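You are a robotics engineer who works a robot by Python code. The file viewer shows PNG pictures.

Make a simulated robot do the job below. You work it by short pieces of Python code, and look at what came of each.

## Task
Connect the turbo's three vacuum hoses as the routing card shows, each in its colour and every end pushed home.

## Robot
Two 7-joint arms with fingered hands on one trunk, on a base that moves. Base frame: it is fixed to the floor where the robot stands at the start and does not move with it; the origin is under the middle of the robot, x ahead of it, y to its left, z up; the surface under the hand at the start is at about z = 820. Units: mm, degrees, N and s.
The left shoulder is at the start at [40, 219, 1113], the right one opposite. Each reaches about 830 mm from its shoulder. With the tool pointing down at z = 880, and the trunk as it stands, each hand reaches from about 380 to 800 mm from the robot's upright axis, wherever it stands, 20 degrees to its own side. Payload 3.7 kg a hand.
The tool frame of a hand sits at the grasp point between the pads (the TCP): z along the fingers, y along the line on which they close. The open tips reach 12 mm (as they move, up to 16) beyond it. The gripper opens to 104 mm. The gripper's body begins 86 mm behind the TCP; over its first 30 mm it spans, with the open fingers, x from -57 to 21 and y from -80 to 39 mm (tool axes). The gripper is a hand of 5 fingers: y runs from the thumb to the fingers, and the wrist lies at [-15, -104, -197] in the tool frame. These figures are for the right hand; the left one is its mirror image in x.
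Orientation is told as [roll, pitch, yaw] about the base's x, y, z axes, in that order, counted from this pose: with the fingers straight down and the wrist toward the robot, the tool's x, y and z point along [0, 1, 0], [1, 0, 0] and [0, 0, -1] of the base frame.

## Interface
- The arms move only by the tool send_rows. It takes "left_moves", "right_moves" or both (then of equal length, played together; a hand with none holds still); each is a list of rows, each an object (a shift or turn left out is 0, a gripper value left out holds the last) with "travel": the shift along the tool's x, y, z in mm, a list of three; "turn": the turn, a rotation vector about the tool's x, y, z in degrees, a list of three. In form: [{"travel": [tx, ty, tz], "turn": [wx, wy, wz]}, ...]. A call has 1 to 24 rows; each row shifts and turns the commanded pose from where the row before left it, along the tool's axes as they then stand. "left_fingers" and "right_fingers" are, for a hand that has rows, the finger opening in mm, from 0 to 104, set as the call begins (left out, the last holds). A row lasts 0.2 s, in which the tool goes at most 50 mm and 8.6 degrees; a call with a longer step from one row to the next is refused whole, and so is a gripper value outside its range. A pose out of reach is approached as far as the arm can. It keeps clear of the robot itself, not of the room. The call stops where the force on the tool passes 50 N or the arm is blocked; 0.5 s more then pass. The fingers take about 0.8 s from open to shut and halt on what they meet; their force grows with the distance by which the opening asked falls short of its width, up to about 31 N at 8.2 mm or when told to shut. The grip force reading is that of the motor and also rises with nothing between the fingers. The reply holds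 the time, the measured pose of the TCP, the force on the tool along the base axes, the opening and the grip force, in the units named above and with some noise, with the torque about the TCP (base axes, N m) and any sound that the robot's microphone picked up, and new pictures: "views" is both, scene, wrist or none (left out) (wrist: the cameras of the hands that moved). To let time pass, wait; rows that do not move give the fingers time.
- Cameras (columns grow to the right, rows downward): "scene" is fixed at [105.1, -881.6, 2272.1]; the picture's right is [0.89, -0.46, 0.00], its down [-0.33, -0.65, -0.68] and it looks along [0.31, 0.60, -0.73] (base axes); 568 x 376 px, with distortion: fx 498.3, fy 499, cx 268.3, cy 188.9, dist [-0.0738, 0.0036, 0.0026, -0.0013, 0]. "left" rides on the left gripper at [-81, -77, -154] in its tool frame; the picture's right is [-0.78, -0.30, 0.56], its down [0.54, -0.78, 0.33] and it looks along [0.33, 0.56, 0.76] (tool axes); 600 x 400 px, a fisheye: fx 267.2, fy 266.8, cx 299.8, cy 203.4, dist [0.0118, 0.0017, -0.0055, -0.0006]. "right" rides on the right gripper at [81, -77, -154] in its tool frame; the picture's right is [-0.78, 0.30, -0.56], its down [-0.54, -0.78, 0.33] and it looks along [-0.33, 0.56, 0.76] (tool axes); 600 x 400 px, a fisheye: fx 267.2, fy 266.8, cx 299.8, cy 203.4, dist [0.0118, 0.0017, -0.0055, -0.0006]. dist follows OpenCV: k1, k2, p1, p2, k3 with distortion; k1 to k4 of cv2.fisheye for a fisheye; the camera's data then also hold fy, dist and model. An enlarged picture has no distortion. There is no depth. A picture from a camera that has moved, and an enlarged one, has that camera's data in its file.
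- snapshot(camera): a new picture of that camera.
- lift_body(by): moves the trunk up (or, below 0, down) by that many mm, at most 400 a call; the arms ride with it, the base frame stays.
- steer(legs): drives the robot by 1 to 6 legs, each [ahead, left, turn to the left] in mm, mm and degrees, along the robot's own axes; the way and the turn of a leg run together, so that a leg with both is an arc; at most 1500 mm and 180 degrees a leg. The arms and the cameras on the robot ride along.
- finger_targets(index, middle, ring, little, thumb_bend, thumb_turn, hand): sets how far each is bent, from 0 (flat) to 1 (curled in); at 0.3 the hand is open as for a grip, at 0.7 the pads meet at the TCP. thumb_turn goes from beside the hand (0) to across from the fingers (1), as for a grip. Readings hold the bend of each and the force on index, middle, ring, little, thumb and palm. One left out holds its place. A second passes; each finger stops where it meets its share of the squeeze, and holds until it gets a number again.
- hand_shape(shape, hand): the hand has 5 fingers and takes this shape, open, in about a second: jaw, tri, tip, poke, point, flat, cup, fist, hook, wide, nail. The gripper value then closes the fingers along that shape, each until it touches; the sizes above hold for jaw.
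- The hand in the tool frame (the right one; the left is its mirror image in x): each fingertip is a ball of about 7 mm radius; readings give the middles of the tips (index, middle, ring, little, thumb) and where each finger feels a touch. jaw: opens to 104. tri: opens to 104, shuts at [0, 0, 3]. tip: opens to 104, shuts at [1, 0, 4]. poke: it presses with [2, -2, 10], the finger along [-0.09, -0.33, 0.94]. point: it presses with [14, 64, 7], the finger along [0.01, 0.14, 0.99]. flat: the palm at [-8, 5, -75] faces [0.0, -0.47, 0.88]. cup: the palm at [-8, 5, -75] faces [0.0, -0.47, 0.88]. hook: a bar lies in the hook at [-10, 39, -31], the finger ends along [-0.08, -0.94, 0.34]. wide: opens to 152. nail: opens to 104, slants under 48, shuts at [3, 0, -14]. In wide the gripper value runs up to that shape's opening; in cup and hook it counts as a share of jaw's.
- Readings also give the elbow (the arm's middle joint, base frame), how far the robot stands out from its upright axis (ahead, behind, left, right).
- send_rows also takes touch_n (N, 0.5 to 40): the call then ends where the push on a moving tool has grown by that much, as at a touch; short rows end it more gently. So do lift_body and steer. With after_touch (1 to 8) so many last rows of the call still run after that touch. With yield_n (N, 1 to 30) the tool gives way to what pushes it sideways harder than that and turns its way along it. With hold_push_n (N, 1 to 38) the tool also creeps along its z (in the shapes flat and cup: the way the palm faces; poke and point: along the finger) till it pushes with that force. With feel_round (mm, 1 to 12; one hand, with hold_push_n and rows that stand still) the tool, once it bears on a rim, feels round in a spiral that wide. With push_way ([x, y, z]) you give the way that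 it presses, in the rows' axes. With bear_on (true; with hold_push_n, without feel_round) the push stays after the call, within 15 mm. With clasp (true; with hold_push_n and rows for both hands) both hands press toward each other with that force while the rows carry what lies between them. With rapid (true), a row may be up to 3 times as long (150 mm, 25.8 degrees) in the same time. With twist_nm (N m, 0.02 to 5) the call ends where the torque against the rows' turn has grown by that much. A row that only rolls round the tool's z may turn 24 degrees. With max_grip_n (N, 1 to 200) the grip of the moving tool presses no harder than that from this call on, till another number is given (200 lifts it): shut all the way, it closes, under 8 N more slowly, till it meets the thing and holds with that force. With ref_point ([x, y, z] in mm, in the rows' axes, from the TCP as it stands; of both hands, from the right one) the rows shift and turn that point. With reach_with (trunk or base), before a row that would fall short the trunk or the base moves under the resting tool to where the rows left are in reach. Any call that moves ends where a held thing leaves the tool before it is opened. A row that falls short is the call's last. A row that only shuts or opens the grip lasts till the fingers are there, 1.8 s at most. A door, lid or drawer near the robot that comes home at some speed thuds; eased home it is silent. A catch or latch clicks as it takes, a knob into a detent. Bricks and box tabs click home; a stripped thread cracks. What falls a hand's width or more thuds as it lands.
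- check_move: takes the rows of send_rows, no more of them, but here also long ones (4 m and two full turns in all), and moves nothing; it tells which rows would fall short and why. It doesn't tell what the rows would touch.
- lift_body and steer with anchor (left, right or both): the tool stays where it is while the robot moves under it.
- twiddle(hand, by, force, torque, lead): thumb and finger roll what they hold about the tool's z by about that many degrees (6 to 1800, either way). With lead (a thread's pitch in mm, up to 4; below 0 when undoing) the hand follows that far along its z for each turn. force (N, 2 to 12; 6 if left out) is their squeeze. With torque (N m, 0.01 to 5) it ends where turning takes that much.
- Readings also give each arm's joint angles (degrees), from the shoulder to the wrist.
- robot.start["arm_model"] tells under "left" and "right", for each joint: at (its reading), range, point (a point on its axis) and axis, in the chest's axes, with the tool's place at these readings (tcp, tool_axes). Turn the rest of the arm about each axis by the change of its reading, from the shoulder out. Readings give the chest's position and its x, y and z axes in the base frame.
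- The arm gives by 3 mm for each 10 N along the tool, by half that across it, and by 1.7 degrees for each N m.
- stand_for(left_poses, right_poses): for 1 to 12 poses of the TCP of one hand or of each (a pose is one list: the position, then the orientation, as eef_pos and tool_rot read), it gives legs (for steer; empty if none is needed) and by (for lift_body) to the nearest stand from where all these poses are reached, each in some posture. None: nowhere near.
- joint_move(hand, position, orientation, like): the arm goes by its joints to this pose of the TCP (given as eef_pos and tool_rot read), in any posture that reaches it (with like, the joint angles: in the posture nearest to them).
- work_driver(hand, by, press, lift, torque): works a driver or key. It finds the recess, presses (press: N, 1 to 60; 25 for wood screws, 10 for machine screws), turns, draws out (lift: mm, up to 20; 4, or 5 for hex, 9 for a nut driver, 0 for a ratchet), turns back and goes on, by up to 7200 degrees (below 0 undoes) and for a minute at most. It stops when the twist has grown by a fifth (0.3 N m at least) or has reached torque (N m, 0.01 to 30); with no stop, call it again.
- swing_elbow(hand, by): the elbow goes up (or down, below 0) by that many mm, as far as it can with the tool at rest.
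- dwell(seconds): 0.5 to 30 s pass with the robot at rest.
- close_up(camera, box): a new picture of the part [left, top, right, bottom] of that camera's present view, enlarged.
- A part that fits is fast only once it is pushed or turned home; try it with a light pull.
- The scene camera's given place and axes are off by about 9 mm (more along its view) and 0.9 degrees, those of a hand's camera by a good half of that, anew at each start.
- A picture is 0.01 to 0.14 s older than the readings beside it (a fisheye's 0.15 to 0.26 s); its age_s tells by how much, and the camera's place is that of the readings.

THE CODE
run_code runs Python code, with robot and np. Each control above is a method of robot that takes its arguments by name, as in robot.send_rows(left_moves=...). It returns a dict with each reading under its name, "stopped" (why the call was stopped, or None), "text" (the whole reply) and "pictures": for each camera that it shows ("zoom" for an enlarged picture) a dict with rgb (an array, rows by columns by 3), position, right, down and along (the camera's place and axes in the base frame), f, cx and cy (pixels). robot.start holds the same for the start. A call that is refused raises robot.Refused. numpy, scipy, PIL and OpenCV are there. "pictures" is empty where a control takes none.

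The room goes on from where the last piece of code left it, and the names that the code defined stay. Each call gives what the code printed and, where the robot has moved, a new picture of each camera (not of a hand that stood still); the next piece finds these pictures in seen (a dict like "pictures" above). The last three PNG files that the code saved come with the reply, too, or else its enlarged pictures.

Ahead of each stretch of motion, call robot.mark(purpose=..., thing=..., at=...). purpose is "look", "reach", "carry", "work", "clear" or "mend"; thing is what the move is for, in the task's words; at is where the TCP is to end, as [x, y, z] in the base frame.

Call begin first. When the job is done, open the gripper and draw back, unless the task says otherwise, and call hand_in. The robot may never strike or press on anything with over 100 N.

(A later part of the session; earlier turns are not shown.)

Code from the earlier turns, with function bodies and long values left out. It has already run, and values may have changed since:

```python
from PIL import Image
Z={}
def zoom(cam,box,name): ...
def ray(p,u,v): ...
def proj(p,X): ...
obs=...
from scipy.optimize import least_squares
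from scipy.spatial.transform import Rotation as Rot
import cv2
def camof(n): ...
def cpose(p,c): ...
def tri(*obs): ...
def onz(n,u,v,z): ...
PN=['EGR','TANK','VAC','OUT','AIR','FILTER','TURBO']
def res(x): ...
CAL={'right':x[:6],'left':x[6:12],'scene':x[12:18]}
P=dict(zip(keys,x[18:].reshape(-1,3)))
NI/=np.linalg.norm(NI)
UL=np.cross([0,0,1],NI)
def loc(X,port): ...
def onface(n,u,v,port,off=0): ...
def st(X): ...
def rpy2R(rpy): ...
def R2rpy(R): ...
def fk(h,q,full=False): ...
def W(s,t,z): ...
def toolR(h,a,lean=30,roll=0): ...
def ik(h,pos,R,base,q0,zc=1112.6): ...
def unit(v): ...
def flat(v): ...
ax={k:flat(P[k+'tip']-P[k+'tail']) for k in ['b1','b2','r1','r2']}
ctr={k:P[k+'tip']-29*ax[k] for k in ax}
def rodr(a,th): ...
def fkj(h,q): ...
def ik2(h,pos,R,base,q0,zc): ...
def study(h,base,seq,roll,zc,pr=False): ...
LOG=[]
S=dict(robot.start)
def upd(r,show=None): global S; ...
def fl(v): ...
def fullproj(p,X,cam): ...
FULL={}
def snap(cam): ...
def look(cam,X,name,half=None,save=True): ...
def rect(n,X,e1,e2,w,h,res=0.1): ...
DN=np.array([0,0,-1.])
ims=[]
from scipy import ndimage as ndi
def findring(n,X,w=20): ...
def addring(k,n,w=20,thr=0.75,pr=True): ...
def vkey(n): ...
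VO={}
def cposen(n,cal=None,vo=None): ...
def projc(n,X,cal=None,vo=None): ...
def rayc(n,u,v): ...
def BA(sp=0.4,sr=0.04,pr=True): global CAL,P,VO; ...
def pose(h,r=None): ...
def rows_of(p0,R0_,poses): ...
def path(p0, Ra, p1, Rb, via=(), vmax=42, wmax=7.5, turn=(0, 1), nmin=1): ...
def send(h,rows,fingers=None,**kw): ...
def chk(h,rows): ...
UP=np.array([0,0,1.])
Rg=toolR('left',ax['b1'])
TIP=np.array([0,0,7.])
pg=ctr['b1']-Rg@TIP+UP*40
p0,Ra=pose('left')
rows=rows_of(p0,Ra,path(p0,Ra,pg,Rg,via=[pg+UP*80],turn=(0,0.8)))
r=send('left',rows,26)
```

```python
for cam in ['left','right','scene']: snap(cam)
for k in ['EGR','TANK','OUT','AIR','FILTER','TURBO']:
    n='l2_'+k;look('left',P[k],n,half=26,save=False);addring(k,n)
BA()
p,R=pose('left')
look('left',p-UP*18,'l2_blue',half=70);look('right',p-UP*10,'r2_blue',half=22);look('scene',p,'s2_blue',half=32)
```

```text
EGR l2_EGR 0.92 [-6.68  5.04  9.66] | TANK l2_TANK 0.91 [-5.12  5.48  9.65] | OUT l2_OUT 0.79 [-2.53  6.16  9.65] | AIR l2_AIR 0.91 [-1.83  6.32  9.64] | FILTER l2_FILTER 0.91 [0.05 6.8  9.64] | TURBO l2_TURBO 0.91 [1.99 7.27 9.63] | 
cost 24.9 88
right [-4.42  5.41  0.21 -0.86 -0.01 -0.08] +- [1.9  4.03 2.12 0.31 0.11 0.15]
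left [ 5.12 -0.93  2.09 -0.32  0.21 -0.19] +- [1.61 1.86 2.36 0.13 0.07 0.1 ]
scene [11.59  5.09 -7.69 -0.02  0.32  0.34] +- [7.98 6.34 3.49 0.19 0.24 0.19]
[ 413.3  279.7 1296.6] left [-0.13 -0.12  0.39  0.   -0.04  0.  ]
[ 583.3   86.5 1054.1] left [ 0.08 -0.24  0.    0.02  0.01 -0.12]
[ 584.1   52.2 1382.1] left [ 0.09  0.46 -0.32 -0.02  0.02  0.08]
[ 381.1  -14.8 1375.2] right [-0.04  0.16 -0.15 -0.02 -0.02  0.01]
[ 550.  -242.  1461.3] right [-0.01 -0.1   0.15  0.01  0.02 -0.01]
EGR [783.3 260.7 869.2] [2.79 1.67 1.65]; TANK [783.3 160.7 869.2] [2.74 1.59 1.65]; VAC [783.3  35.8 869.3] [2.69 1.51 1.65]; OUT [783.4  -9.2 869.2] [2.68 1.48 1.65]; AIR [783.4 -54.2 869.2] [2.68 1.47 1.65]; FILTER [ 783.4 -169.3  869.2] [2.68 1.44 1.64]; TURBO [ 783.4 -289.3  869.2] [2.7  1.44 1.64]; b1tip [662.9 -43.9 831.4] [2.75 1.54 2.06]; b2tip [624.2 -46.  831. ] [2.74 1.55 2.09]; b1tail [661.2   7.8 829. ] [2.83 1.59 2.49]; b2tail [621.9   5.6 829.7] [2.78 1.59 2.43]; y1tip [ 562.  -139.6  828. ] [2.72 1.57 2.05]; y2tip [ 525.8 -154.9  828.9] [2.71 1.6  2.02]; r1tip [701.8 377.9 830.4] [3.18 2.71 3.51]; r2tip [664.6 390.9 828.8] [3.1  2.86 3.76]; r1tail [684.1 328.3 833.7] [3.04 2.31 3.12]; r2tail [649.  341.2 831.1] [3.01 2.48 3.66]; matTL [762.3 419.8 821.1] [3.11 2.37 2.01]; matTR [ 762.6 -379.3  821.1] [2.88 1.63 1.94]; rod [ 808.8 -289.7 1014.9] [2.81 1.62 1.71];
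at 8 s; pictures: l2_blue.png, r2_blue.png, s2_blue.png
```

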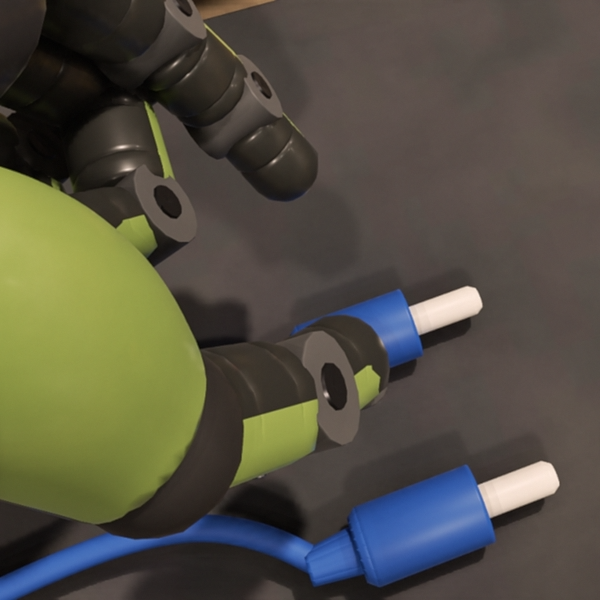

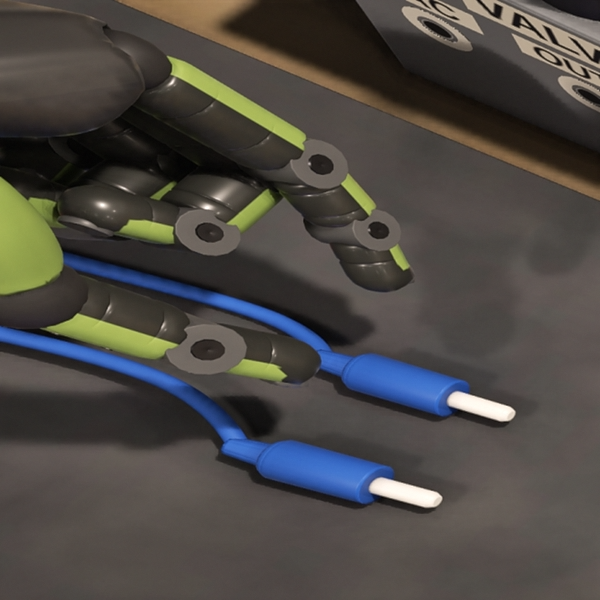

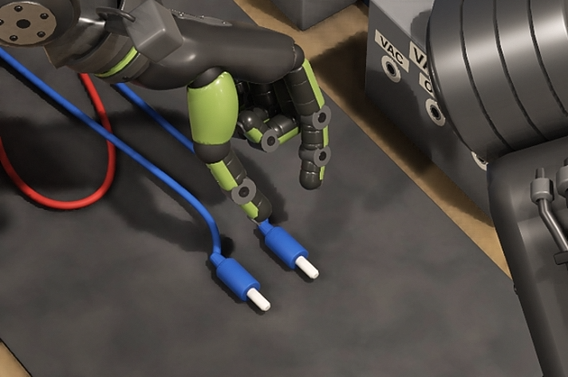

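```python
def basis(a):
    e1=np.cross(a,UP);e1/=np.linalg.norm(e1);return e1,np.cross(e1,a)
def sphere_sil(n,c,r):
    o,_=cposen(n);d=c-o;L=np.linalg.norm(d);d/=L;e1,e2=basis(d);th=np.linspace(0,2*np.pi,60)
    return projc(n,c-d*r*r/L+r*np.sqrt(1-r*r/L/L)*(np.outer(np.cos(th),e1)+np.outer(np.sin(th),e2)))
def tips(h,r=None):
    r=r or S;p,R=pose(h,r);return p+np.array(r[h+'_fingertips'])@R.T
DIM=dict(rb=8.0,lb=26.0,rn=3.3,ln=16.5)
TH=np.linspace(0,2*np.pi,48,endpoint=False)
def hull(n,F,a,prof):
    e1,e2=basis(a);c=np.outer(np.cos(TH),e1)+np.outer(np.sin(TH),e2)
    uv=projc(n,np.vstack([F+a*x+r*c for x,r in prof]))
    from scipy.spatial import ConvexHull
    return uv[ConvexHull(uv).vertices]
def hulls(n,F,a,D=None):
    D=D or DIM
    return hull(n,F,a,[(0,D['rb']-.4),(-.5,D['rb']),(-D['lb']+1.5,D['rb']),(-D['lb'],D['rb']-1.3)]),hull(n,F,a,[(0,D['rn']),(D['ln']-1,D['rn']),(D['ln'],D['rn']-1)])
def sdist(H,Q):
    E=np.roll(H,-1,0)-H;L=np.linalg.norm(E,axis=1);ok=L>1e-6;N=np.c_[E[ok,1],-E[ok,0]]/L[ok,None]
    return np.einsum('qhk,hk->qh',Q[:,None]-H[ok][None],N).max(1)
def samp(H,m):
    E=np.roll(H,-1,0)-H;L=np.linalg.norm(E,axis=1);c=np.r_[0,np.cumsum(L)];s=np.linspace(0,c[-1],m,endpoint=False);i=np.searchsorted(c,s,'right')-1
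    return H[i]+E[i]*((s-c[i])/L[i])[:,None],np.c_[E[i,1],-E[i,0]]/L[i,None]
def cmaps(n,col):
    im=Z[n]['rgb'].astype(np.float32);R,G,B=im[...,0],im[...,1],im[...,2]
    m={'b':B-R,'r':R-G,'y':(R+G)/2-B}[col]
    return ndi.gaussian_filter(m,0.8),ndi.gaussian_filter(im.min(2),0.8)
def fitplug(views,col,F,a,free=False,prior=None,rngs=(5,3,1.5,0.8),pr=True,shift=None):
    M={n:cmaps(n,col) for n in views};D=dict(DIM);F=np.array(F,float);a=unit(a)
    for rg in rngs:
        E=[]
        for n in views:
            Hs=hulls(n,F,a,D);sc=np.linalg.norm(projc(n,F+basis(unit(F-cposen(n)[0]))[0])-projc(n,F))
            for j,H in enumerate(Hs):
                Q,N=samp(H,70);t=np.linspace(-rg*sc,rg*sc,41)
                pts=Q[:,None]+t[None,:,None]*N[:,None];dd=max(1.5,0.3*sc)
                f=lambda o:ndi.map_coordinates(M[n][j],[pts[...,1]+o*N[:,None,1],pts[...,0]+o*N[:,None,0]],order=1,mode='nearest')
                g=f(-dd)-f(dd);i=g.argmax(1);gm=g.max(1);q=pts[np.arange(len(Q)),i]
                ok=(gm>(14 if j==0 else 25))&(i>0)&(i<40)
                if j==0: ok&=sdist(Hs[1],Q)>1.0*sc
                else: ok&=sdist(hull(n,F,a,[(0,D['rn']+1.5),(1,D['rn']+1.5)]),Q)>0
                if ok.any():E.append((n,j,q[ok],sc))
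        e1,e2=basis(a)
        def un(x):
            d=dict(D)
            if free: d={k:D[k]+x[5+i] for i,k in enumerate(D)}
            return F+x[:3],unit(a+np.radians(x[3])*e1+np.radians(x[4])*e2),d
        def res(x):
            f,b,d=un(x);HH={n:hulls(n,f,b,d) for n in views}
            r=[sdist(HH[n][j],q)/sc/0.15*(0.5 if n[0]=='s' else 1) for n,j,q,sc in E]
            r.append(x*0.05)
            if prior: r.append(np.array(prior(f,b)))
            return np.concatenate(r)
        s=least_squares(res,np.zeros(9 if free else 5),loss='cauchy',f_scale=max(1,rg*2),diff_step=None,x_scale=1.0)
        F,a,D=un(s.x)
    if pr: print('face',st(F),'tip',st(F+a*D['ln']),'yaw %.1f pitch %.1f'%(np.degrees(np.arctan2(a@UL,a@NI)),np.degrees(np.arcsin(a[2]))),'med %.2f'%(np.median(abs(s.fun))*.15),[(n,j,len(q)) for n,j,q,_ in E],D if free else '')
    return F,a,D
def overlay(views,plugs=(),balls=(),pts=(),name='ov',D=None):
    ims=[]
    for n in views:
        im=Z[n]['rgb'].copy()
        for F,a in plugs:
            for H in hulls(n,F,a,D): cv2.polylines(im,[np.round(H*16).astype(np.int32)],True,(0,255,0),1,cv2.LINE_AA,4)
        for c in balls: cv2.polylines(im,[np.round(sphere_sil(n,c,7)*16).astype(np.int32)],True,(255,0,255),1,cv2.LINE_AA,4)
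        for X in pts: cv2.drawMarker(im,tuple(int(v) for v in np.round(projc(n,X))),(0,255,255),cv2.MARKER_CROSS,9,1)
        ims.append(np.pad(im,((0,600-im.shape[0]),(0,0),(0,0))))
    Image.fromarray(np.hstack(ims)).save(name+'.png')
PL={}
V=['l1_blue','r1_blue','s1_blue','l_blue','r_blue','l2_blue']
for k in ['b2','b1']:
    a=flat(P[k+'tip']-P[k+'tail']);F,a,D=fitplug(V,'b',P[k+'tip']-16.5*a,a,free=True);PL[k]=(F,a)
T=tips('left');overlay(['l2_blue','r2_blue','s2_blue'],PL.values(),[T[0],T[4]],D=D)
```

```text
face [623.9 -29.8 829.9] tip [624.8 -45.6 829.9] yaw -86.8 pitch 0.1 med 0.05 [('l1_blue', 0, 62), ('l1_blue', 1, 56), ('r1_blue', 0, 61), ('r1_blue', 1, 52), ('s1_blue', 0, 49), ('s1_blue', 1, 48), ('l_blue', 0, 57), ('l_blue', 1, 51), ('r_blue', 0, 63), ('r_blue', 1, 57), ('l2_blue', 0, 62), ('l2_blue', 1, 55)] {'rb': np.float64(7.4001129780568125), 'lb': np.float64(25.656773227960638), 'rn': np.float64(3.1148582616051383), 'ln': np.float64(15.846654986568362)}
face [662.7 -27.8 830. ] tip [663.6 -43.6 830. ] yaw -86.6 pitch -0.0 med 0.04 [('l1_blue', 0, 62), ('l1_blue', 1, 56), ('r1_blue', 0, 64), ('r1_blue', 1, 51), ('s1_blue', 0, 58), ('s1_blue', 1, 50), ('l_blue', 0, 57), ('l_blue', 1, 51), ('r_blue', 0, 63), ('r_blue', 1, 57), ('l2_blue', 0, 37), ('l2_blue', 1, 55)] {'rb': np.float64(7.392535613138703), 'lb': np.float64(25.594016968851907), 'rn': np.float64(3.1157229755647005), 'ln': np.float64(15.85613118236155)}
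at 8 s; pictures: ov.png
```

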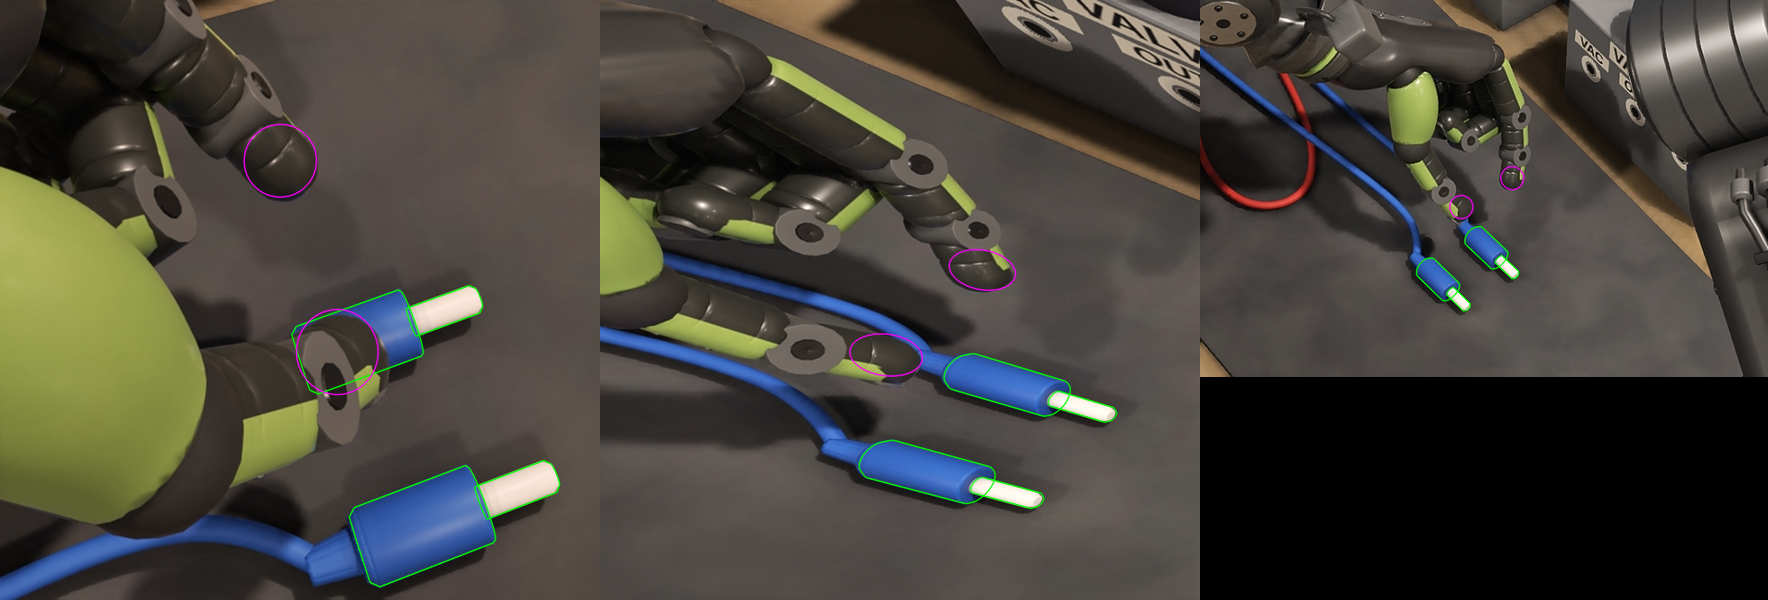

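```python
DIM.update(rb=7.4,lb=25.65,rn=3.12,ln=15.85)
p,R=pose('left')
for nm,o in {'thumbDIP':[('l2_blue',334,385),('r2_blue',208,349),('s2_blue',244,191)],'idxDIP':[('l2_blue',259,83),('r2_blue',377,231),('s2_blue',320,156)],'midDIP':[('l2_blue',168,201),('r2_blue',208,232),('s2_blue',269,141)]}.items():
    X,e=tri(*o);print(nm,e,'tool',R.T@(X-p),'rel tips mid (s,t,z)',st(X-(T[0]+T[4])/2))
o,_=cposen('s2_blue');print('disc radius',10.5/Z['s2_blue']['f']*np.linalg.norm(X-o))
look('scene',T[4]+UP*10,'s2_th',half=12);look('right',T[4]+UP*10,'r2_th',half=10)
```

```text
thumbDIP [0.1, 0.1, 0.2] tool [ -9.12 -32.03 -17.02] rel tips mid (s,t,z) [-31.3   1.6  22.4]
idxDIP [0.8, 0.3, 0.8] tool [-9.02 25.62 -9.79] rel tips mid (s,t,z) [26.4  0.1 16.1]
midDIP [0.3, 0.4, 0.7] tool [  1.56   1.45 -31.49] rel tips mid (s,t,z) [ 1.6 19.3 29.5]
disc radius 6.392699929988865
at 8 s; pictures: s2_th.png, r2_th.png
```

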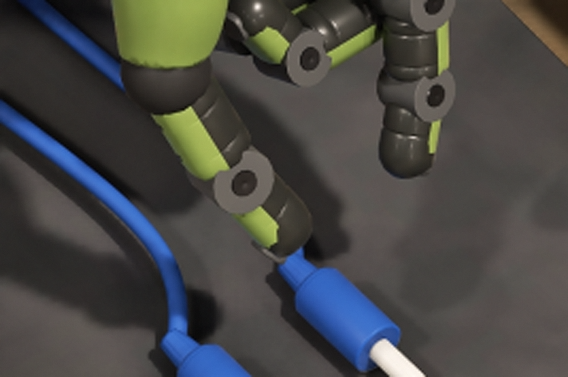

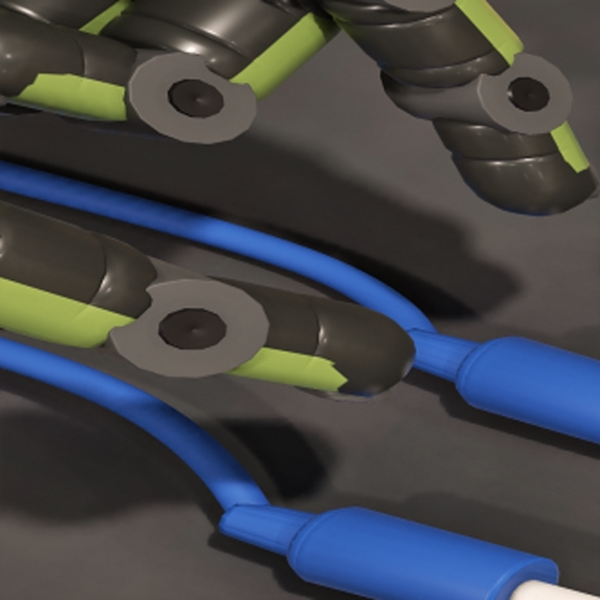

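```python
MID=np.array([0,-0.7,3.7]);GB=14.0
def grasp_pose(h,F,a,dz=0.0):
    a=flat(a);R=toolR(h,a,30,0)
    # level the two tips
    v=np.array([0,39.4,1.6]);ang=np.arcsin((R@v)[2]/39.4);best=min([rodr(a,s*ang)@R for s in (1,-1)],key=lambda Q:abs((Q@v)[2]))
    return F-GB*a-best@MID+UP*dz,best
F,a=PL['b1'];pg,Rg=grasp_pose('left',F,a,0.0)
p0,Ra=pose('left');rows=rows_of(p0,Ra,path(p0,Ra,pg,Rg,via=[pg+UP*25,pg+UP*15],vmax=10,turn=(0,0.5)))
print(len(rows),st(pg))
robot.mark(purpose='reach',thing='blue hose, first end',at=fl(pg))
r=send('left',rows,touch_n=3);print(r['left_fingertips'],[st(t) for t in tips('left')[[0,4]]])
for cam in ['left','right','scene']: snap(cam)
look('left',F,'l3_blue',half=55,save=False);look('right',F,'r3_blue',half=14,save=False);look('scene',F,'s3_blue',half=20,save=False)
T=tips('left');overlay(['l3_blue','r3_blue','s3_blue'],PL.values(),[T[0],T[4]])
```

```text
7 [662.3 -11.9 833.2]
t 10.6 stopped stopped in row 7 (left hand): the force on the tool changed by as much as was asked; the commanded pose now lies on the row's line, as far along as the tool got | pos [658.5  89.2 837.9] st [664.4 -11.6 837.9] rot [-29.9, -1.9, 11.5] F [0.1, -0.1, 1.0] w 23.6 g 0.1 ff [0.0, 0.0, 0.0, 0.1, 1.3, 0.0] q [15.0, 66.4, -35.3, 101.5, 57.2, -29.7, 50.1] el [ 298.3  233.8 1069.5]
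[[-0.2, 18.9, 4.5], [9.3, -3.9, -45.8], [24.5, -6.9, -55.5], [36.1, -8.4, -62.2], [-0.2, -20.5, 2.9]] [array([683.5, -13.1, 834.7]), array([644.1, -14.2, 834.8])]
at 11 s; pictures: scene, left, ov.png
```

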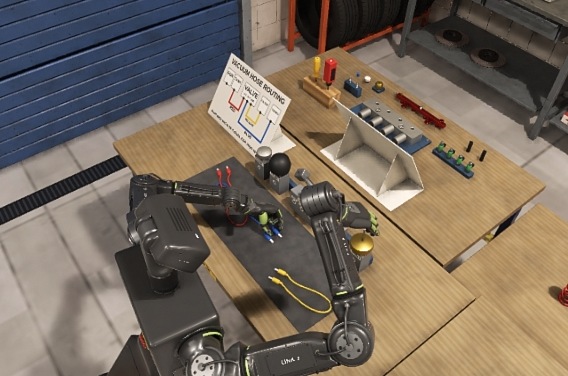

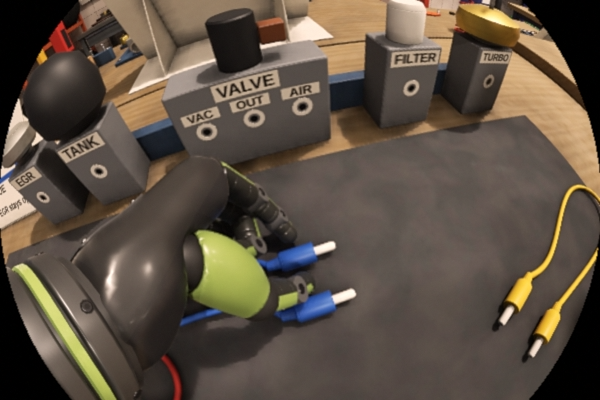

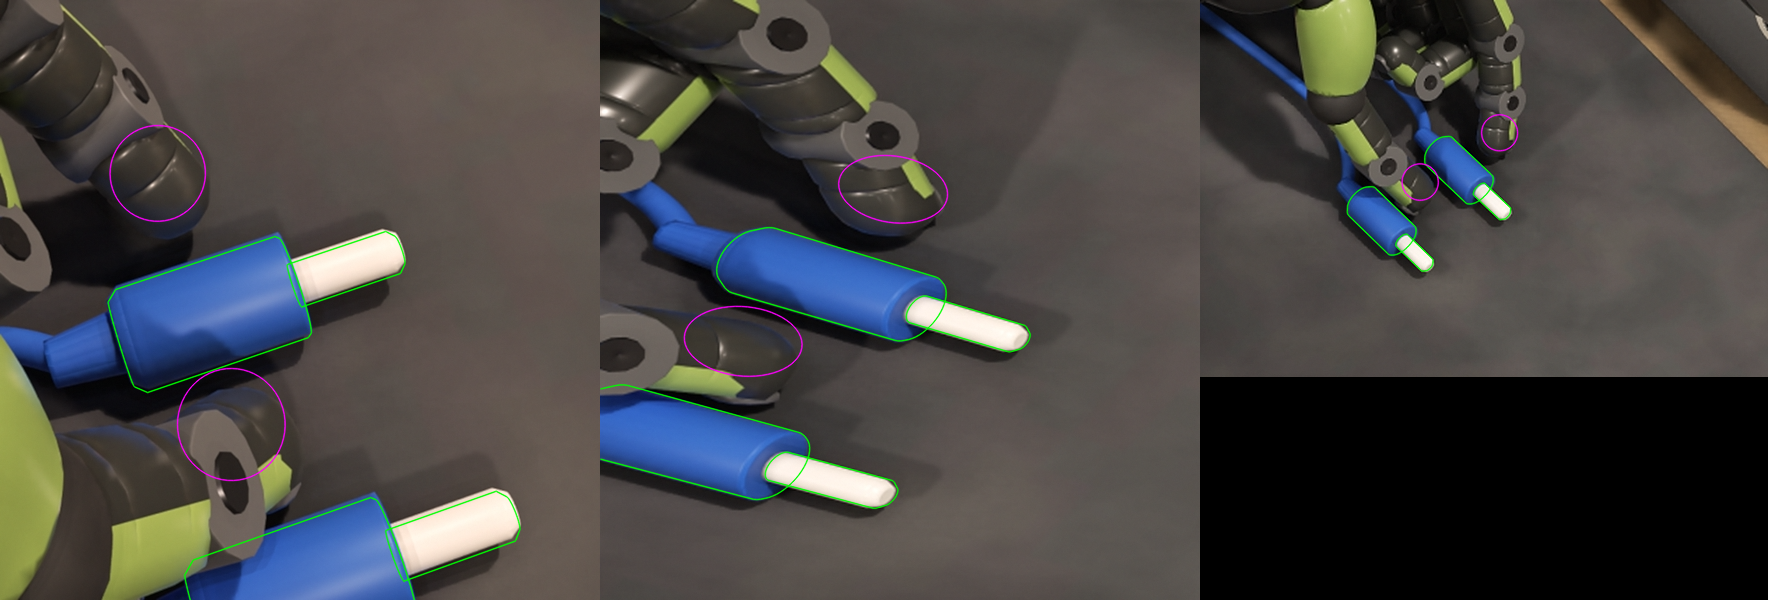

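```python
def camR(p):
    R=np.array([p['right'],p['down'],p['along']]).T;U,_,Vt=np.linalg.svd(R);return U@Vt
MOUNT={}
for h in ['left','right']:
    p,R=pose(h,robot.start);c=robot.start['pictures'][h];MOUNT[h]=(R.T@(c['position']-p),R.T@camR(c));print(h,MOUNT[h][0])
def tcp_from(n):
    c=Z[n] if isinstance(n,str) else n;h=camof(n);R=camR(c)@MOUNT[h][1].T;return c['position']-R@MOUNT[h][0],R
for n in ['l1_blue','l2_blue','l3_blue']:
    p,R=tcp_from(n);print(n,p,R2rpy(R),Z[n]['age_s'])
print([ (l['time_s'],l['left_eef_pos'],l['left_tool_rot']) for l in LOG[-3:]])
print(seen['left']['position'],Z['l3_blue']['position'])
print(r['text'])
X,e=tri(('l3_blue',232,483),('r3_blue',22,353),('s3_blue',189,166));p,R=pose('left');print('thumb DIP',e,R.T@(X-p))
X,e=tri(('l3_blue',137,89),('r3_blue',279,135),('s3_blue',312,102));print('idx DIP',e,R.T@(X-p))
look('left',F,'l3b',half=40);look('right',F-UP*3,'r3b',half=9)
```

```text
left [ -81.4   -77.67 -153.36]
right [  81.    -76.37 -154.07]
l1_blue [ 661.27  133.38 1228.37] [-0.14  0.13  0.11] 0.203
l2_blue [660.52  94.25 880.45] [-30.17   0.12  10.68] 0.183
l3_blue [657.88  89.54 838.07] [-29.87  -1.85  11.72] 0.189
[(5.1, [659.2, 134.4, 1228.6], [0.0, 0.1, 0.0]), (7.8, [660.3, 93.5, 878.7], [-30.3, 0.0, 10.8]), (10.6, [658.5, 89.2, 837.9], [-29.9, -1.9, 11.5])]
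[ 575.2   78.3 1009. ] [ 575.2   78.3 1009. ]
time_s: 10.6
left_eef_pos: [658.5, 89.2, 837.9]
left_tool_rot: [-29.9, -1.9, 11.5]
left_force: [0.1, -0.1, 1.0]
left_moment: [0.03, -0.02, -0.02]
left_width: 23.6
left_grasp_force: 0.1
left_shape: tip
left_bend: [0.6, 0.93, 0.95, 0.96, 0.61, 1.0]
left_finger forces: [0.0, 0.0, 0.0, 0.1, 1.3, 0.0]
left_fingertips: [[-0.2, 18.9, 4.5], [9.3, -3.9, -45.8], [24.5, -6.9, -55.5], [36.1, -8.4, -62.2], [-0.2, -20.5, 2.9]]
left_touch: [-, -, -, -, [6.5, -22.3, 12.5]]
left_joint angles: [15.0, 66.4, -35.3, 101.5, 57.2, -29.7, 50.1]
left_elbow: [259.4, 276.3, 1069.5]
right_eef_pos: [627.0, -323.0, 1306.6]
right_tool_rot: [-0.1, 0.2, 0.0]
right_force: [-0.1, 0.1, 0.4]
right_moment: [0.0, 0.0, 0.03]
right_width: 103.6
right_grasp_force: 0.0
right_shape: jaw
right_bend: [0.3, 0.3, 0.3, 0.3, 0.3, 0.97]
right_finger forces: [0.0, 0.0, 0.0, 0.0, 0.1, 0.0]
right_fingertips: [[5.8, 58.0, 3.3], [-10.3, 59.3, 3.6], [-28.3, 58.8, -0.2], [-42.8, 57.7, -19.2], [0.1, -59.1, 2.5]]
right_joint angles: [112.6, 25.1, -58.8, 93.2, 77.2, -115.1, 61.6]
right_elbow: [476.6, -566.2, 1322.5]
left joints allow a turn about the tool's z of: [10.0, -160.0]
trunk travel left (down, up): [-436.0, 35.0]
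robot x, y, heading: [167.1, -226.6, 0.3]
stands out: [534.0, 318.0, 580.0, 413.0]
chest position: [171.1, -226.8, 1199.3]
chest axes: [[1.0, 0.0002, -0.0018], [-0.0002, 1.0, -0.0013], [0.0018, 0.0013, 1.0]]
stopped in row 7 (left hand): the force on the tool changed by as much as was asked; the commanded pose now lies on the row's line, as far along as the tool got
thumb DIP [0.1, 0.3, 0.2] [ -7.93 -33.42 -14.96]
idx DIP [0.3, 0.4, 0.5] [-8.18 24.6  -8.44]
at 11 s; pictures: l3b.png, r3b.png
```

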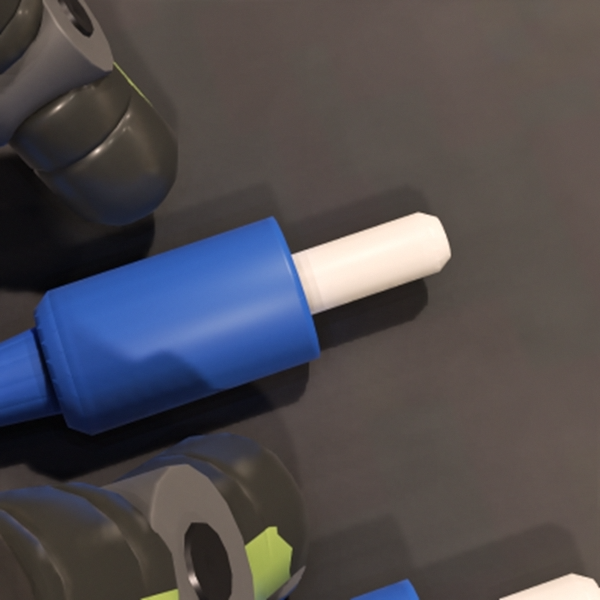

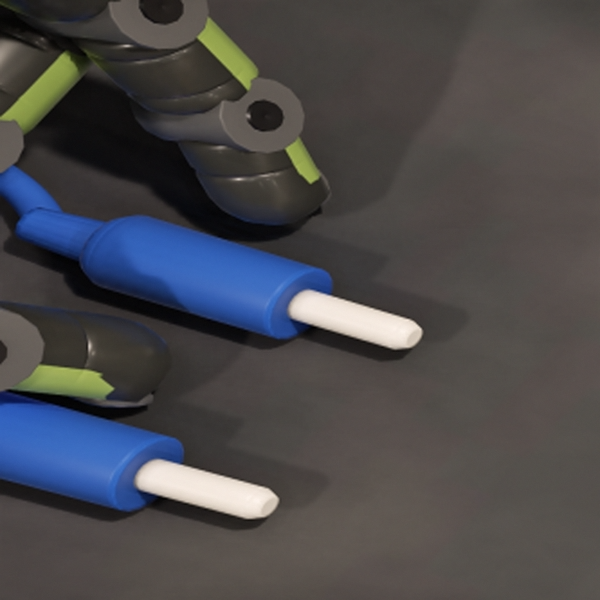

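```python
Z0={'travel':[0,0,0],'turn':[0,0,0]}
r=send('left',[Z0],0);print(r['left_fingertips'],r.get('left_touch'),r['left_bend'],r['left_moment'])
def views(h,X,tag,halfs=(50,13,18),cams=None):
    o='right' if h=='left' else 'left';out=[]
    for cam,hf in zip([h,o,'scene'],halfs):
        if cams and cam not in cams: continue
        snap(cam);n=cam[0]+tag;look(cam,X,n,half=hf,save=False);out.append(n)
    return out
V=views('left',F,'4')
F4,a4,_=fitplug(V,'b',F,a)
T=tips('left');overlay(V,[(F4,a4)],[T[0],T[4]]);print([st(t) for t in T[[0,4]]])
```

```text
t 12.6 stopped None | pos [657.6  88.3 837.6] st [663.4 -12.4 837.6] rot [-29.9, -1.9, 12.1] F [0.1, -0.5, 0.1] w 9.0 g 14.3 ff [12.7, 0.0, 0.1, 0.1, 12.8, 0.0] q [14.4, 66.5, -34.8, 102.2, 55.9, -30.0, 51.7] el [ 301.7  234.5 1072.3]
[[-0.3, 9.5, 3.8], [8.3, -3.8, -58.0], [24.9, -6.3, -65.7], [36.1, -6.1, -69.4], [-0.3, -13.0, 2.6]] [[-0.2, 5.4, 4.0], None, None, None, [-0.3, -8.9, 3.9]] [0.67, 1.0, 1.0, 1.0, 0.66, 1.0] [0.0, -0.01, 0.02]
face [659.5 -28.3 832.2] tip [660.3 -44.1 831.8] yaw -87.2 pitch -1.5 med 0.15 [('l4', 0, 45), ('l4', 1, 55), ('r4', 0, 46), ('r4', 1, 52), ('s4', 0, 35), ('s4', 1, 50)] 
[array([673.1, -13.9, 834.8]), array([650.6, -14.7, 835.1])]
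at 13 s; pictures: scene, left, ov.png
```

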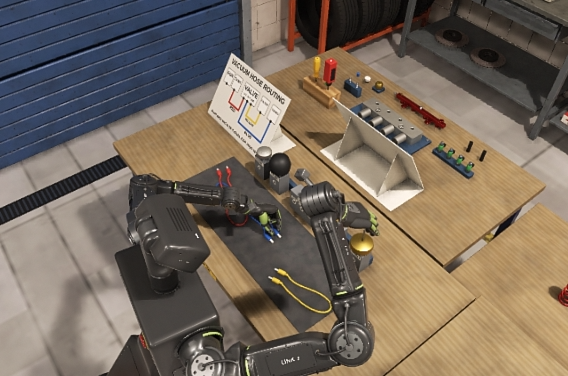

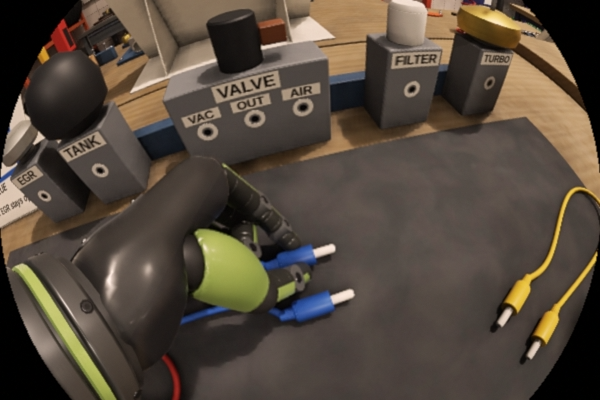

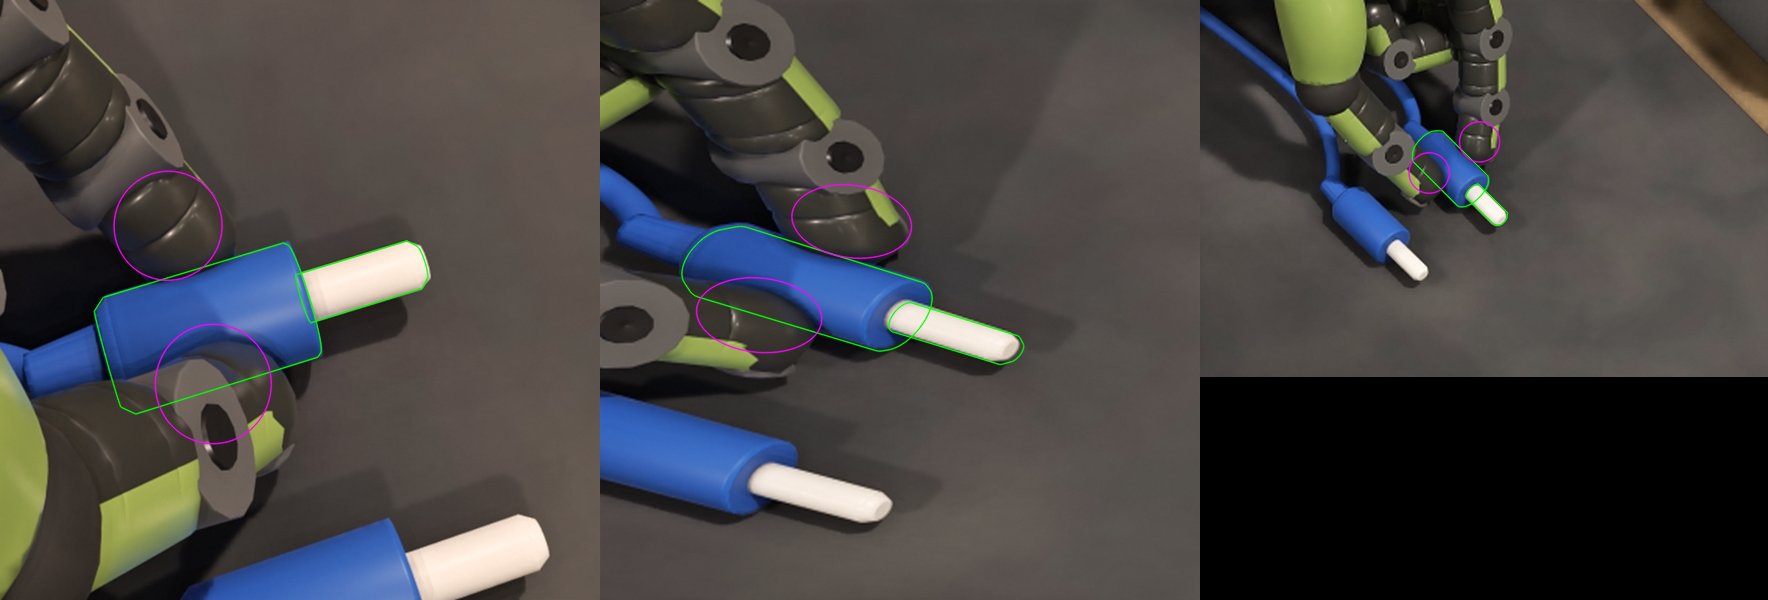

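```python
PP=np.array([P[k] for k in PN]);u=np.linalg.svd(PP-PP.mean(0))[2][0];u*=np.sign(u[1]);print('rail normal',np.degrees(np.arctan2(-u[0],u[1])))
def inhand(h,n,F,a):
    p,R=tcp_from(n);return R.T@(F-p),R.T@a
Ft,at=inhand('left','l4',F4,a4);print(Ft,at)
def insert_pose(h,Ft,at,port,gap,roll=35):
    R=toolR(h,NI,30,roll*(1 if h=='right' else -1));b=R@at;c=np.cross(b,NI)
    R=Rot.from_rotvec(unit(c)*np.arcsin(np.linalg.norm(c))).as_matrix()@R
    return P[port]-NI*(gap+16)-R@Ft,R
p1,R1=insert_pose('left',Ft,at,'OUT',15)
p0,Ra=pose('left');ps=path(p0,Ra,p1,R1,via=[p0+UP*55,p1-NI*45+UP*8],turn=(0.12,0.95),vmax=14)
rows=rows_of(p0,Ra,ps);print([st(q).tolist() for q,_ in ps]);t=chk('left',rows)
assert 'every row is in reach' in t
robot.mark(purpose='carry',thing='blue hose end to VALVE OUT',at=fl(p1))
r=send('left',rows);print(r['left_fingertips'],r.get('left_touch'),r['left_moment'])
```

```text
rail normal 8.724109806237283
[-10.06  -4.12  13.53] [-0.85 -0.01  0.52]
[[663.5, -12.3, 842.2], [664.2, -12.1, 851.9], [665.8, -11.6, 860.1], [667.8, -11.0, 865.8], [670.4, -10.3, 870.4], [673.6, -9.5, 873.9], [677.3, -8.6, 876.4], [681.6, -7.7, 878.1], [686.4, -6.8, 879.0], [691.7, -5.8, 879.3], [697.6, -5.0, 879.0], [703.8, -4.2, 878.2], [710.6, -3.5, 877.1], [717.8, -3.0, 875.8], [725.4, -2.6, 874.3], [732.2, -2.4, 873.0], [736.7, -2.4, 872.1]]
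17 rows: every row is in reach
left fingertips at the last pose, as now bent (base frame): [[730.0, 116.0, 865.0], [687.0, 126.0, 912.0], [671.0, 119.0, 912.0], [659.0, 116.0, 911.0], [732.0, 97.0, 879.0]]
t 16.7 stopped stopped in row 17 (left hand): the held thing left the tool; the commanded pose is now the measured one | pos [728.  108.7 873.1] st [736.1  -2.9 873.1] rot [-31.1, 34.8, 99.2] F [-0.8, -0.5, 0.6] w 0.0 g 13.4 ff [0.0, 0.0, 0.1, 0.1, 0.0, 0.0] q [27.4, 38.1, -19.6, 96.8, 28.0, -90.4, 135.5] el [365.3 129.5 985.9]
[[-2.1, 6.0, 4.0], [8.6, -3.7, -46.2], [25.3, -6.8, -56.5], [35.8, -8.0, -62.2], [1.6, -7.2, 2.9]] None [0.0, -0.02, 0.02]
at 17 s; pictures: scene, left
```

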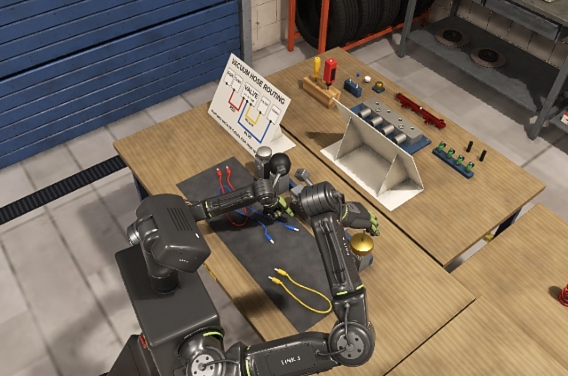

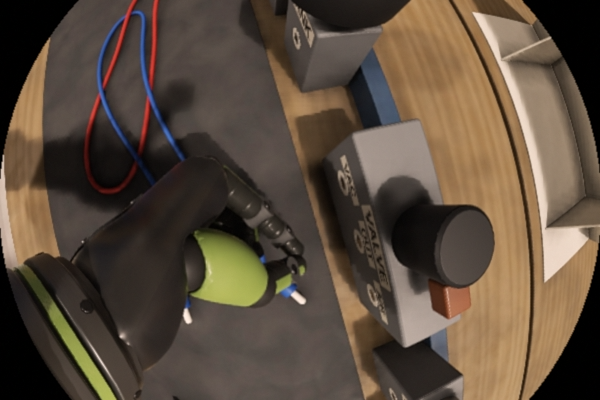

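```python
for cam in ['left','right','scene']: snap(cam)
p,R=pose('left')
look('left',p-UP*15,'l5',half=55);look('right',W(715,-25,840),'r5',half=25);look('scene',W(690,40,840),'s5',half=45)
print(r['text'])
```

```text
time_s: 16.7
left_eef_pos: [728.0, 108.7, 873.1]
left_tool_rot: [-31.1, 34.8, 99.2]
left_force: [-0.8, -0.5, 0.6]
left_moment: [0.0, -0.02, 0.02]
left_width: 0.0
left_grasp_force: 13.4
left_shape: tip
left_bend: [0.68, 0.93, 0.95, 0.96, 0.7, 1.0]
left_finger forces: [0.0, 0.0, 0.1, 0.1, 0.0, 0.0]
left_fingertips: [[-2.1, 6.0, 4.0], [8.6, -3.7, -46.2], [25.3, -6.8, -56.5], [35.8, -8.0, -62.2], [1.6, -7.2, 2.9]]
left_joint angles: [27.4, 38.1, -19.6, 96.8, 28.0, -90.4, 135.5]
left_elbow: [341.5, 183.4, 985.9]
right_eef_pos: [626.6, -323.3, 1306.7]
right_tool_rot: [-0.1, 0.1, 0.0]
right_force: [-1.0, 0.8, -1.0]
right_moment: [-0.01, 0.0, 0.01]
right_width: 103.6
right_grasp_force: 0.1
right_shape: jaw
right_bend: [0.3, 0.3, 0.3, 0.3, 0.3, 0.97]
right_finger forces: [0.0, 0.1, 0.0, 0.1, 0.0, 0.1]
right_fingertips: [[5.8, 58.0, 3.3], [-10.3, 59.3, 3.6], [-28.3, 58.8, -0.2], [-42.8, 57.7, -19.2], [0.1, -59.1, 2.5]]
right_joint angles: [112.6, 25.2, -58.8, 93.5, 77.2, -115.1, 61.8]
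right_elbow: [476.8, -566.8, 1324.8]
left joints allow a turn about the tool's z of: [360.0, -70.0]
trunk travel left (down, up): [-437.0, 34.0]
robot x, y, heading: [167.1, -226.7, 0.3]
stands out: [572.0, 316.0, 486.0, 413.0]
chest position: [171.6, -226.7, 1200.3]
chest axes: [[1.0, 0.0001, -0.0023], [-0.0001, 1.0, -0.0008], [0.0023, 0.0008, 1.0]]
stopped in row 17 (left hand): the held thing left the tool; the commanded pose is now the measured one
at 17 s; pictures: l5.png, r5.png, s5.png
```

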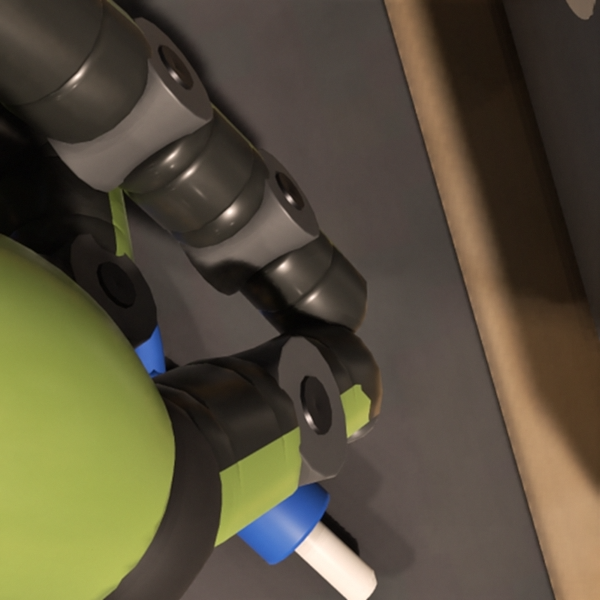

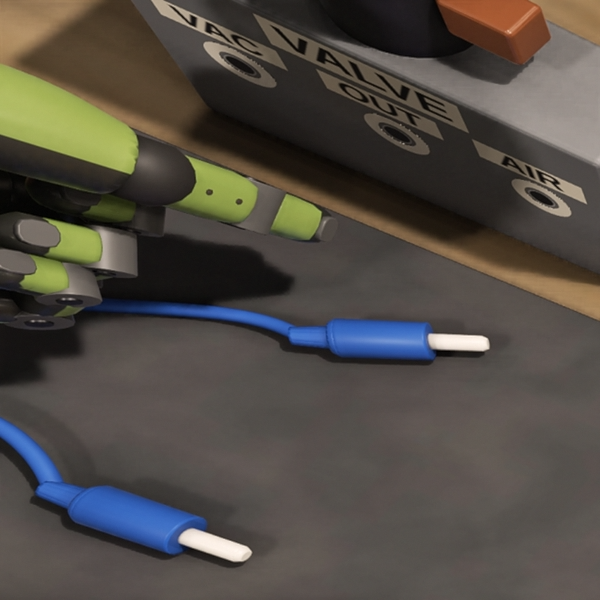

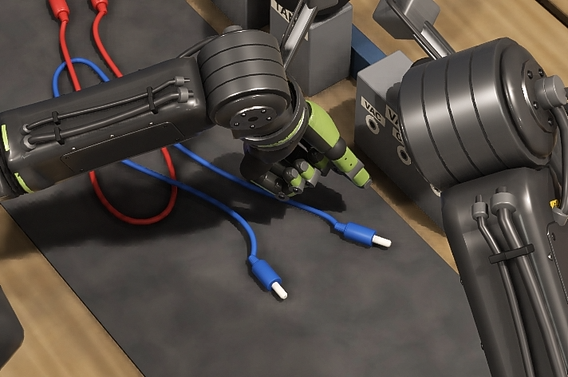

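```python
for k in ['TANK','VAC','OUT','AIR']:
    n='l5_'+k;look('left',P[k],n,half=26,save=False);addring(k,n,w=16,thr=0.6)
for k in ['OUT','AIR','FILTER','TURBO']:
    n='r5_'+k;look('right',P[k],n,half=16,save=False);addring(k,n,w=16)
BA()
def guess(n,tipuv,tailuv,z=830):
    A=onz(n,*tipuv,z);B=onz(n,*tailuv,z);a=flat(A-B);return A-16*a,a
F,a=guess('r5',(489,344),(292,336));print()
look('scene',F,'s5b',half=20,save=False)
V=['r5','s5b','l5'];F,a,_=fitplug(V,'b',F,a);PL['b1']=(F,a)
F2,a2,_=fitplug(['r5','s5b'],'b',*PL['b2']);PL['b2']=(F2,a2)
T=tips('left');overlay(V,PL.values(),[T[0],T[4]])
```

```text
TANK l5_TANK 0.76 [ 4.8 -4.8  9.3] | VAC l5_VAC 0.55 [ 2.89 -5.52  9.24] | OUT l5_OUT 0.59 [ 1.95 -5.77  9.21] | AIR l5_AIR 0.50 [ 0.85 -6.02  9.08] | OUT r5_OUT 0.93 [-0.12 -0.07  9.54] | AIR r5_AIR 0.85 [-0.16  0.05  9.52] | FILTER r5_FILTER 0.93 [-0.16  0.31  9.56] | TURBO r5_TURBO 0.91 [-0.03  0.58  9.57] | 
cost 25.5 98
right [-4.06  4.81  1.5  -0.81  0.02 -0.05] +- [1.44 3.13 1.65 0.29 0.1  0.14]
left [ 5.17 -2.26  3.11 -0.29  0.2  -0.18] +- [0.71 0.85 1.6  0.13 0.07 0.1 ]
scene [12.42  5.28 -6.93 -0.    0.35  0.33] +- [8.01 6.37 3.2  0.19 0.24 0.19]
[ 413.3  279.7 1296.6] left [-0.17 -0.12  0.39  0.   -0.05  0.  ]
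[ 583.3   86.5 1054.1] left [ 0.21 -0.21  0.08  0.01  0.02 -0.11]
[ 584.1   52.2 1382.1] left [ 0.04  0.52 -0.4  -0.02  0.02  0.08]
[ 710.3  141.1 1061. ] left [-0.03 -0.05 -0.03  0.   -0.   -0.  ]
[ 381.1  -14.8 1375.2] right [-0.02  0.16 -0.13 -0.02 -0.01  0.02]
[ 550.  -242.3 1461.5] right [-0.01 -0.03  0.05  0.01  0.   -0.01]
[ 550.  -242.  1461.3] right [-0.01 -0.07  0.11  0.01  0.01 -0.01]
EGR [785.  260.  869.2] [0.91 0.55 1.6 ]; TANK [785.  160.  869.2] [0.84 0.49 1.6 ]; VAC [785.   35.1 869.2] [0.84 0.48 1.61]; OUT [785.   -9.9 869.2] [0.86 0.48 1.61]; AIR [785.  -54.9 869.2] [0.88 0.49 1.6 ]; FILTER [ 785.  -169.9  869.2] [0.99 0.57 1.6 ]; TURBO [ 784.9 -289.9  869.2] [1.14 0.69 1.6 ]; b1tip [664.6 -44.5 831.3] [1.12 0.68 2.04]; b2tip [625.9 -46.6 830.9] [1.1  0.7  2.07]; b1tail [662.9   7.1 828.9] [1.3  0.72 2.49]; b2tail [623.6   5.  829.5] [1.2  0.73 2.43]; y1tip [ 563.6 -140.2  827.9] [1.13 0.81 2.03]; y2tip [ 527.5 -155.4  828.7] [1.12 0.9  2.01]; r1tip [703.6 377.2 830.3] [1.72 2.06 3.46]; r2tip [666.4 390.2 828.6] [1.58 2.22 3.7 ]; r1tail [685.9 327.6 833.5] [1.51 1.56 3.05]; r2tail [650.8 340.5 830.9] [1.47 1.78 3.6 ]; matTL [764.1 419.  821. ] [1.52 1.63 1.95]; matTR [ 764.2 -379.9  821. ] [1.52 1.06 1.89]; rod [ 810.3 -290.3 1014.9] [1.47 1.01 1.68]; 
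face [725.6 -44.  830.3] tip [733.6 -57.8 830.3] yaw -60.0 pitch 0.1 med 0.08 [('r5', 0, 62), ('r5', 1, 56), ('s5b', 0, 58), ('s5b', 1, 54), ('l5', 0, 16), ('l5', 1, 48)] 
face [625.7 -32.9 830. ] tip [625.1 -48.8 830. ] yaw -92.0 pitch 0.3 med 0.04 [('r5', 0, 63), ('r5', 1, 51), ('s5b', 0, 57), ('s5b', 1, 48)]
at 17 s; pictures: ov.png
```

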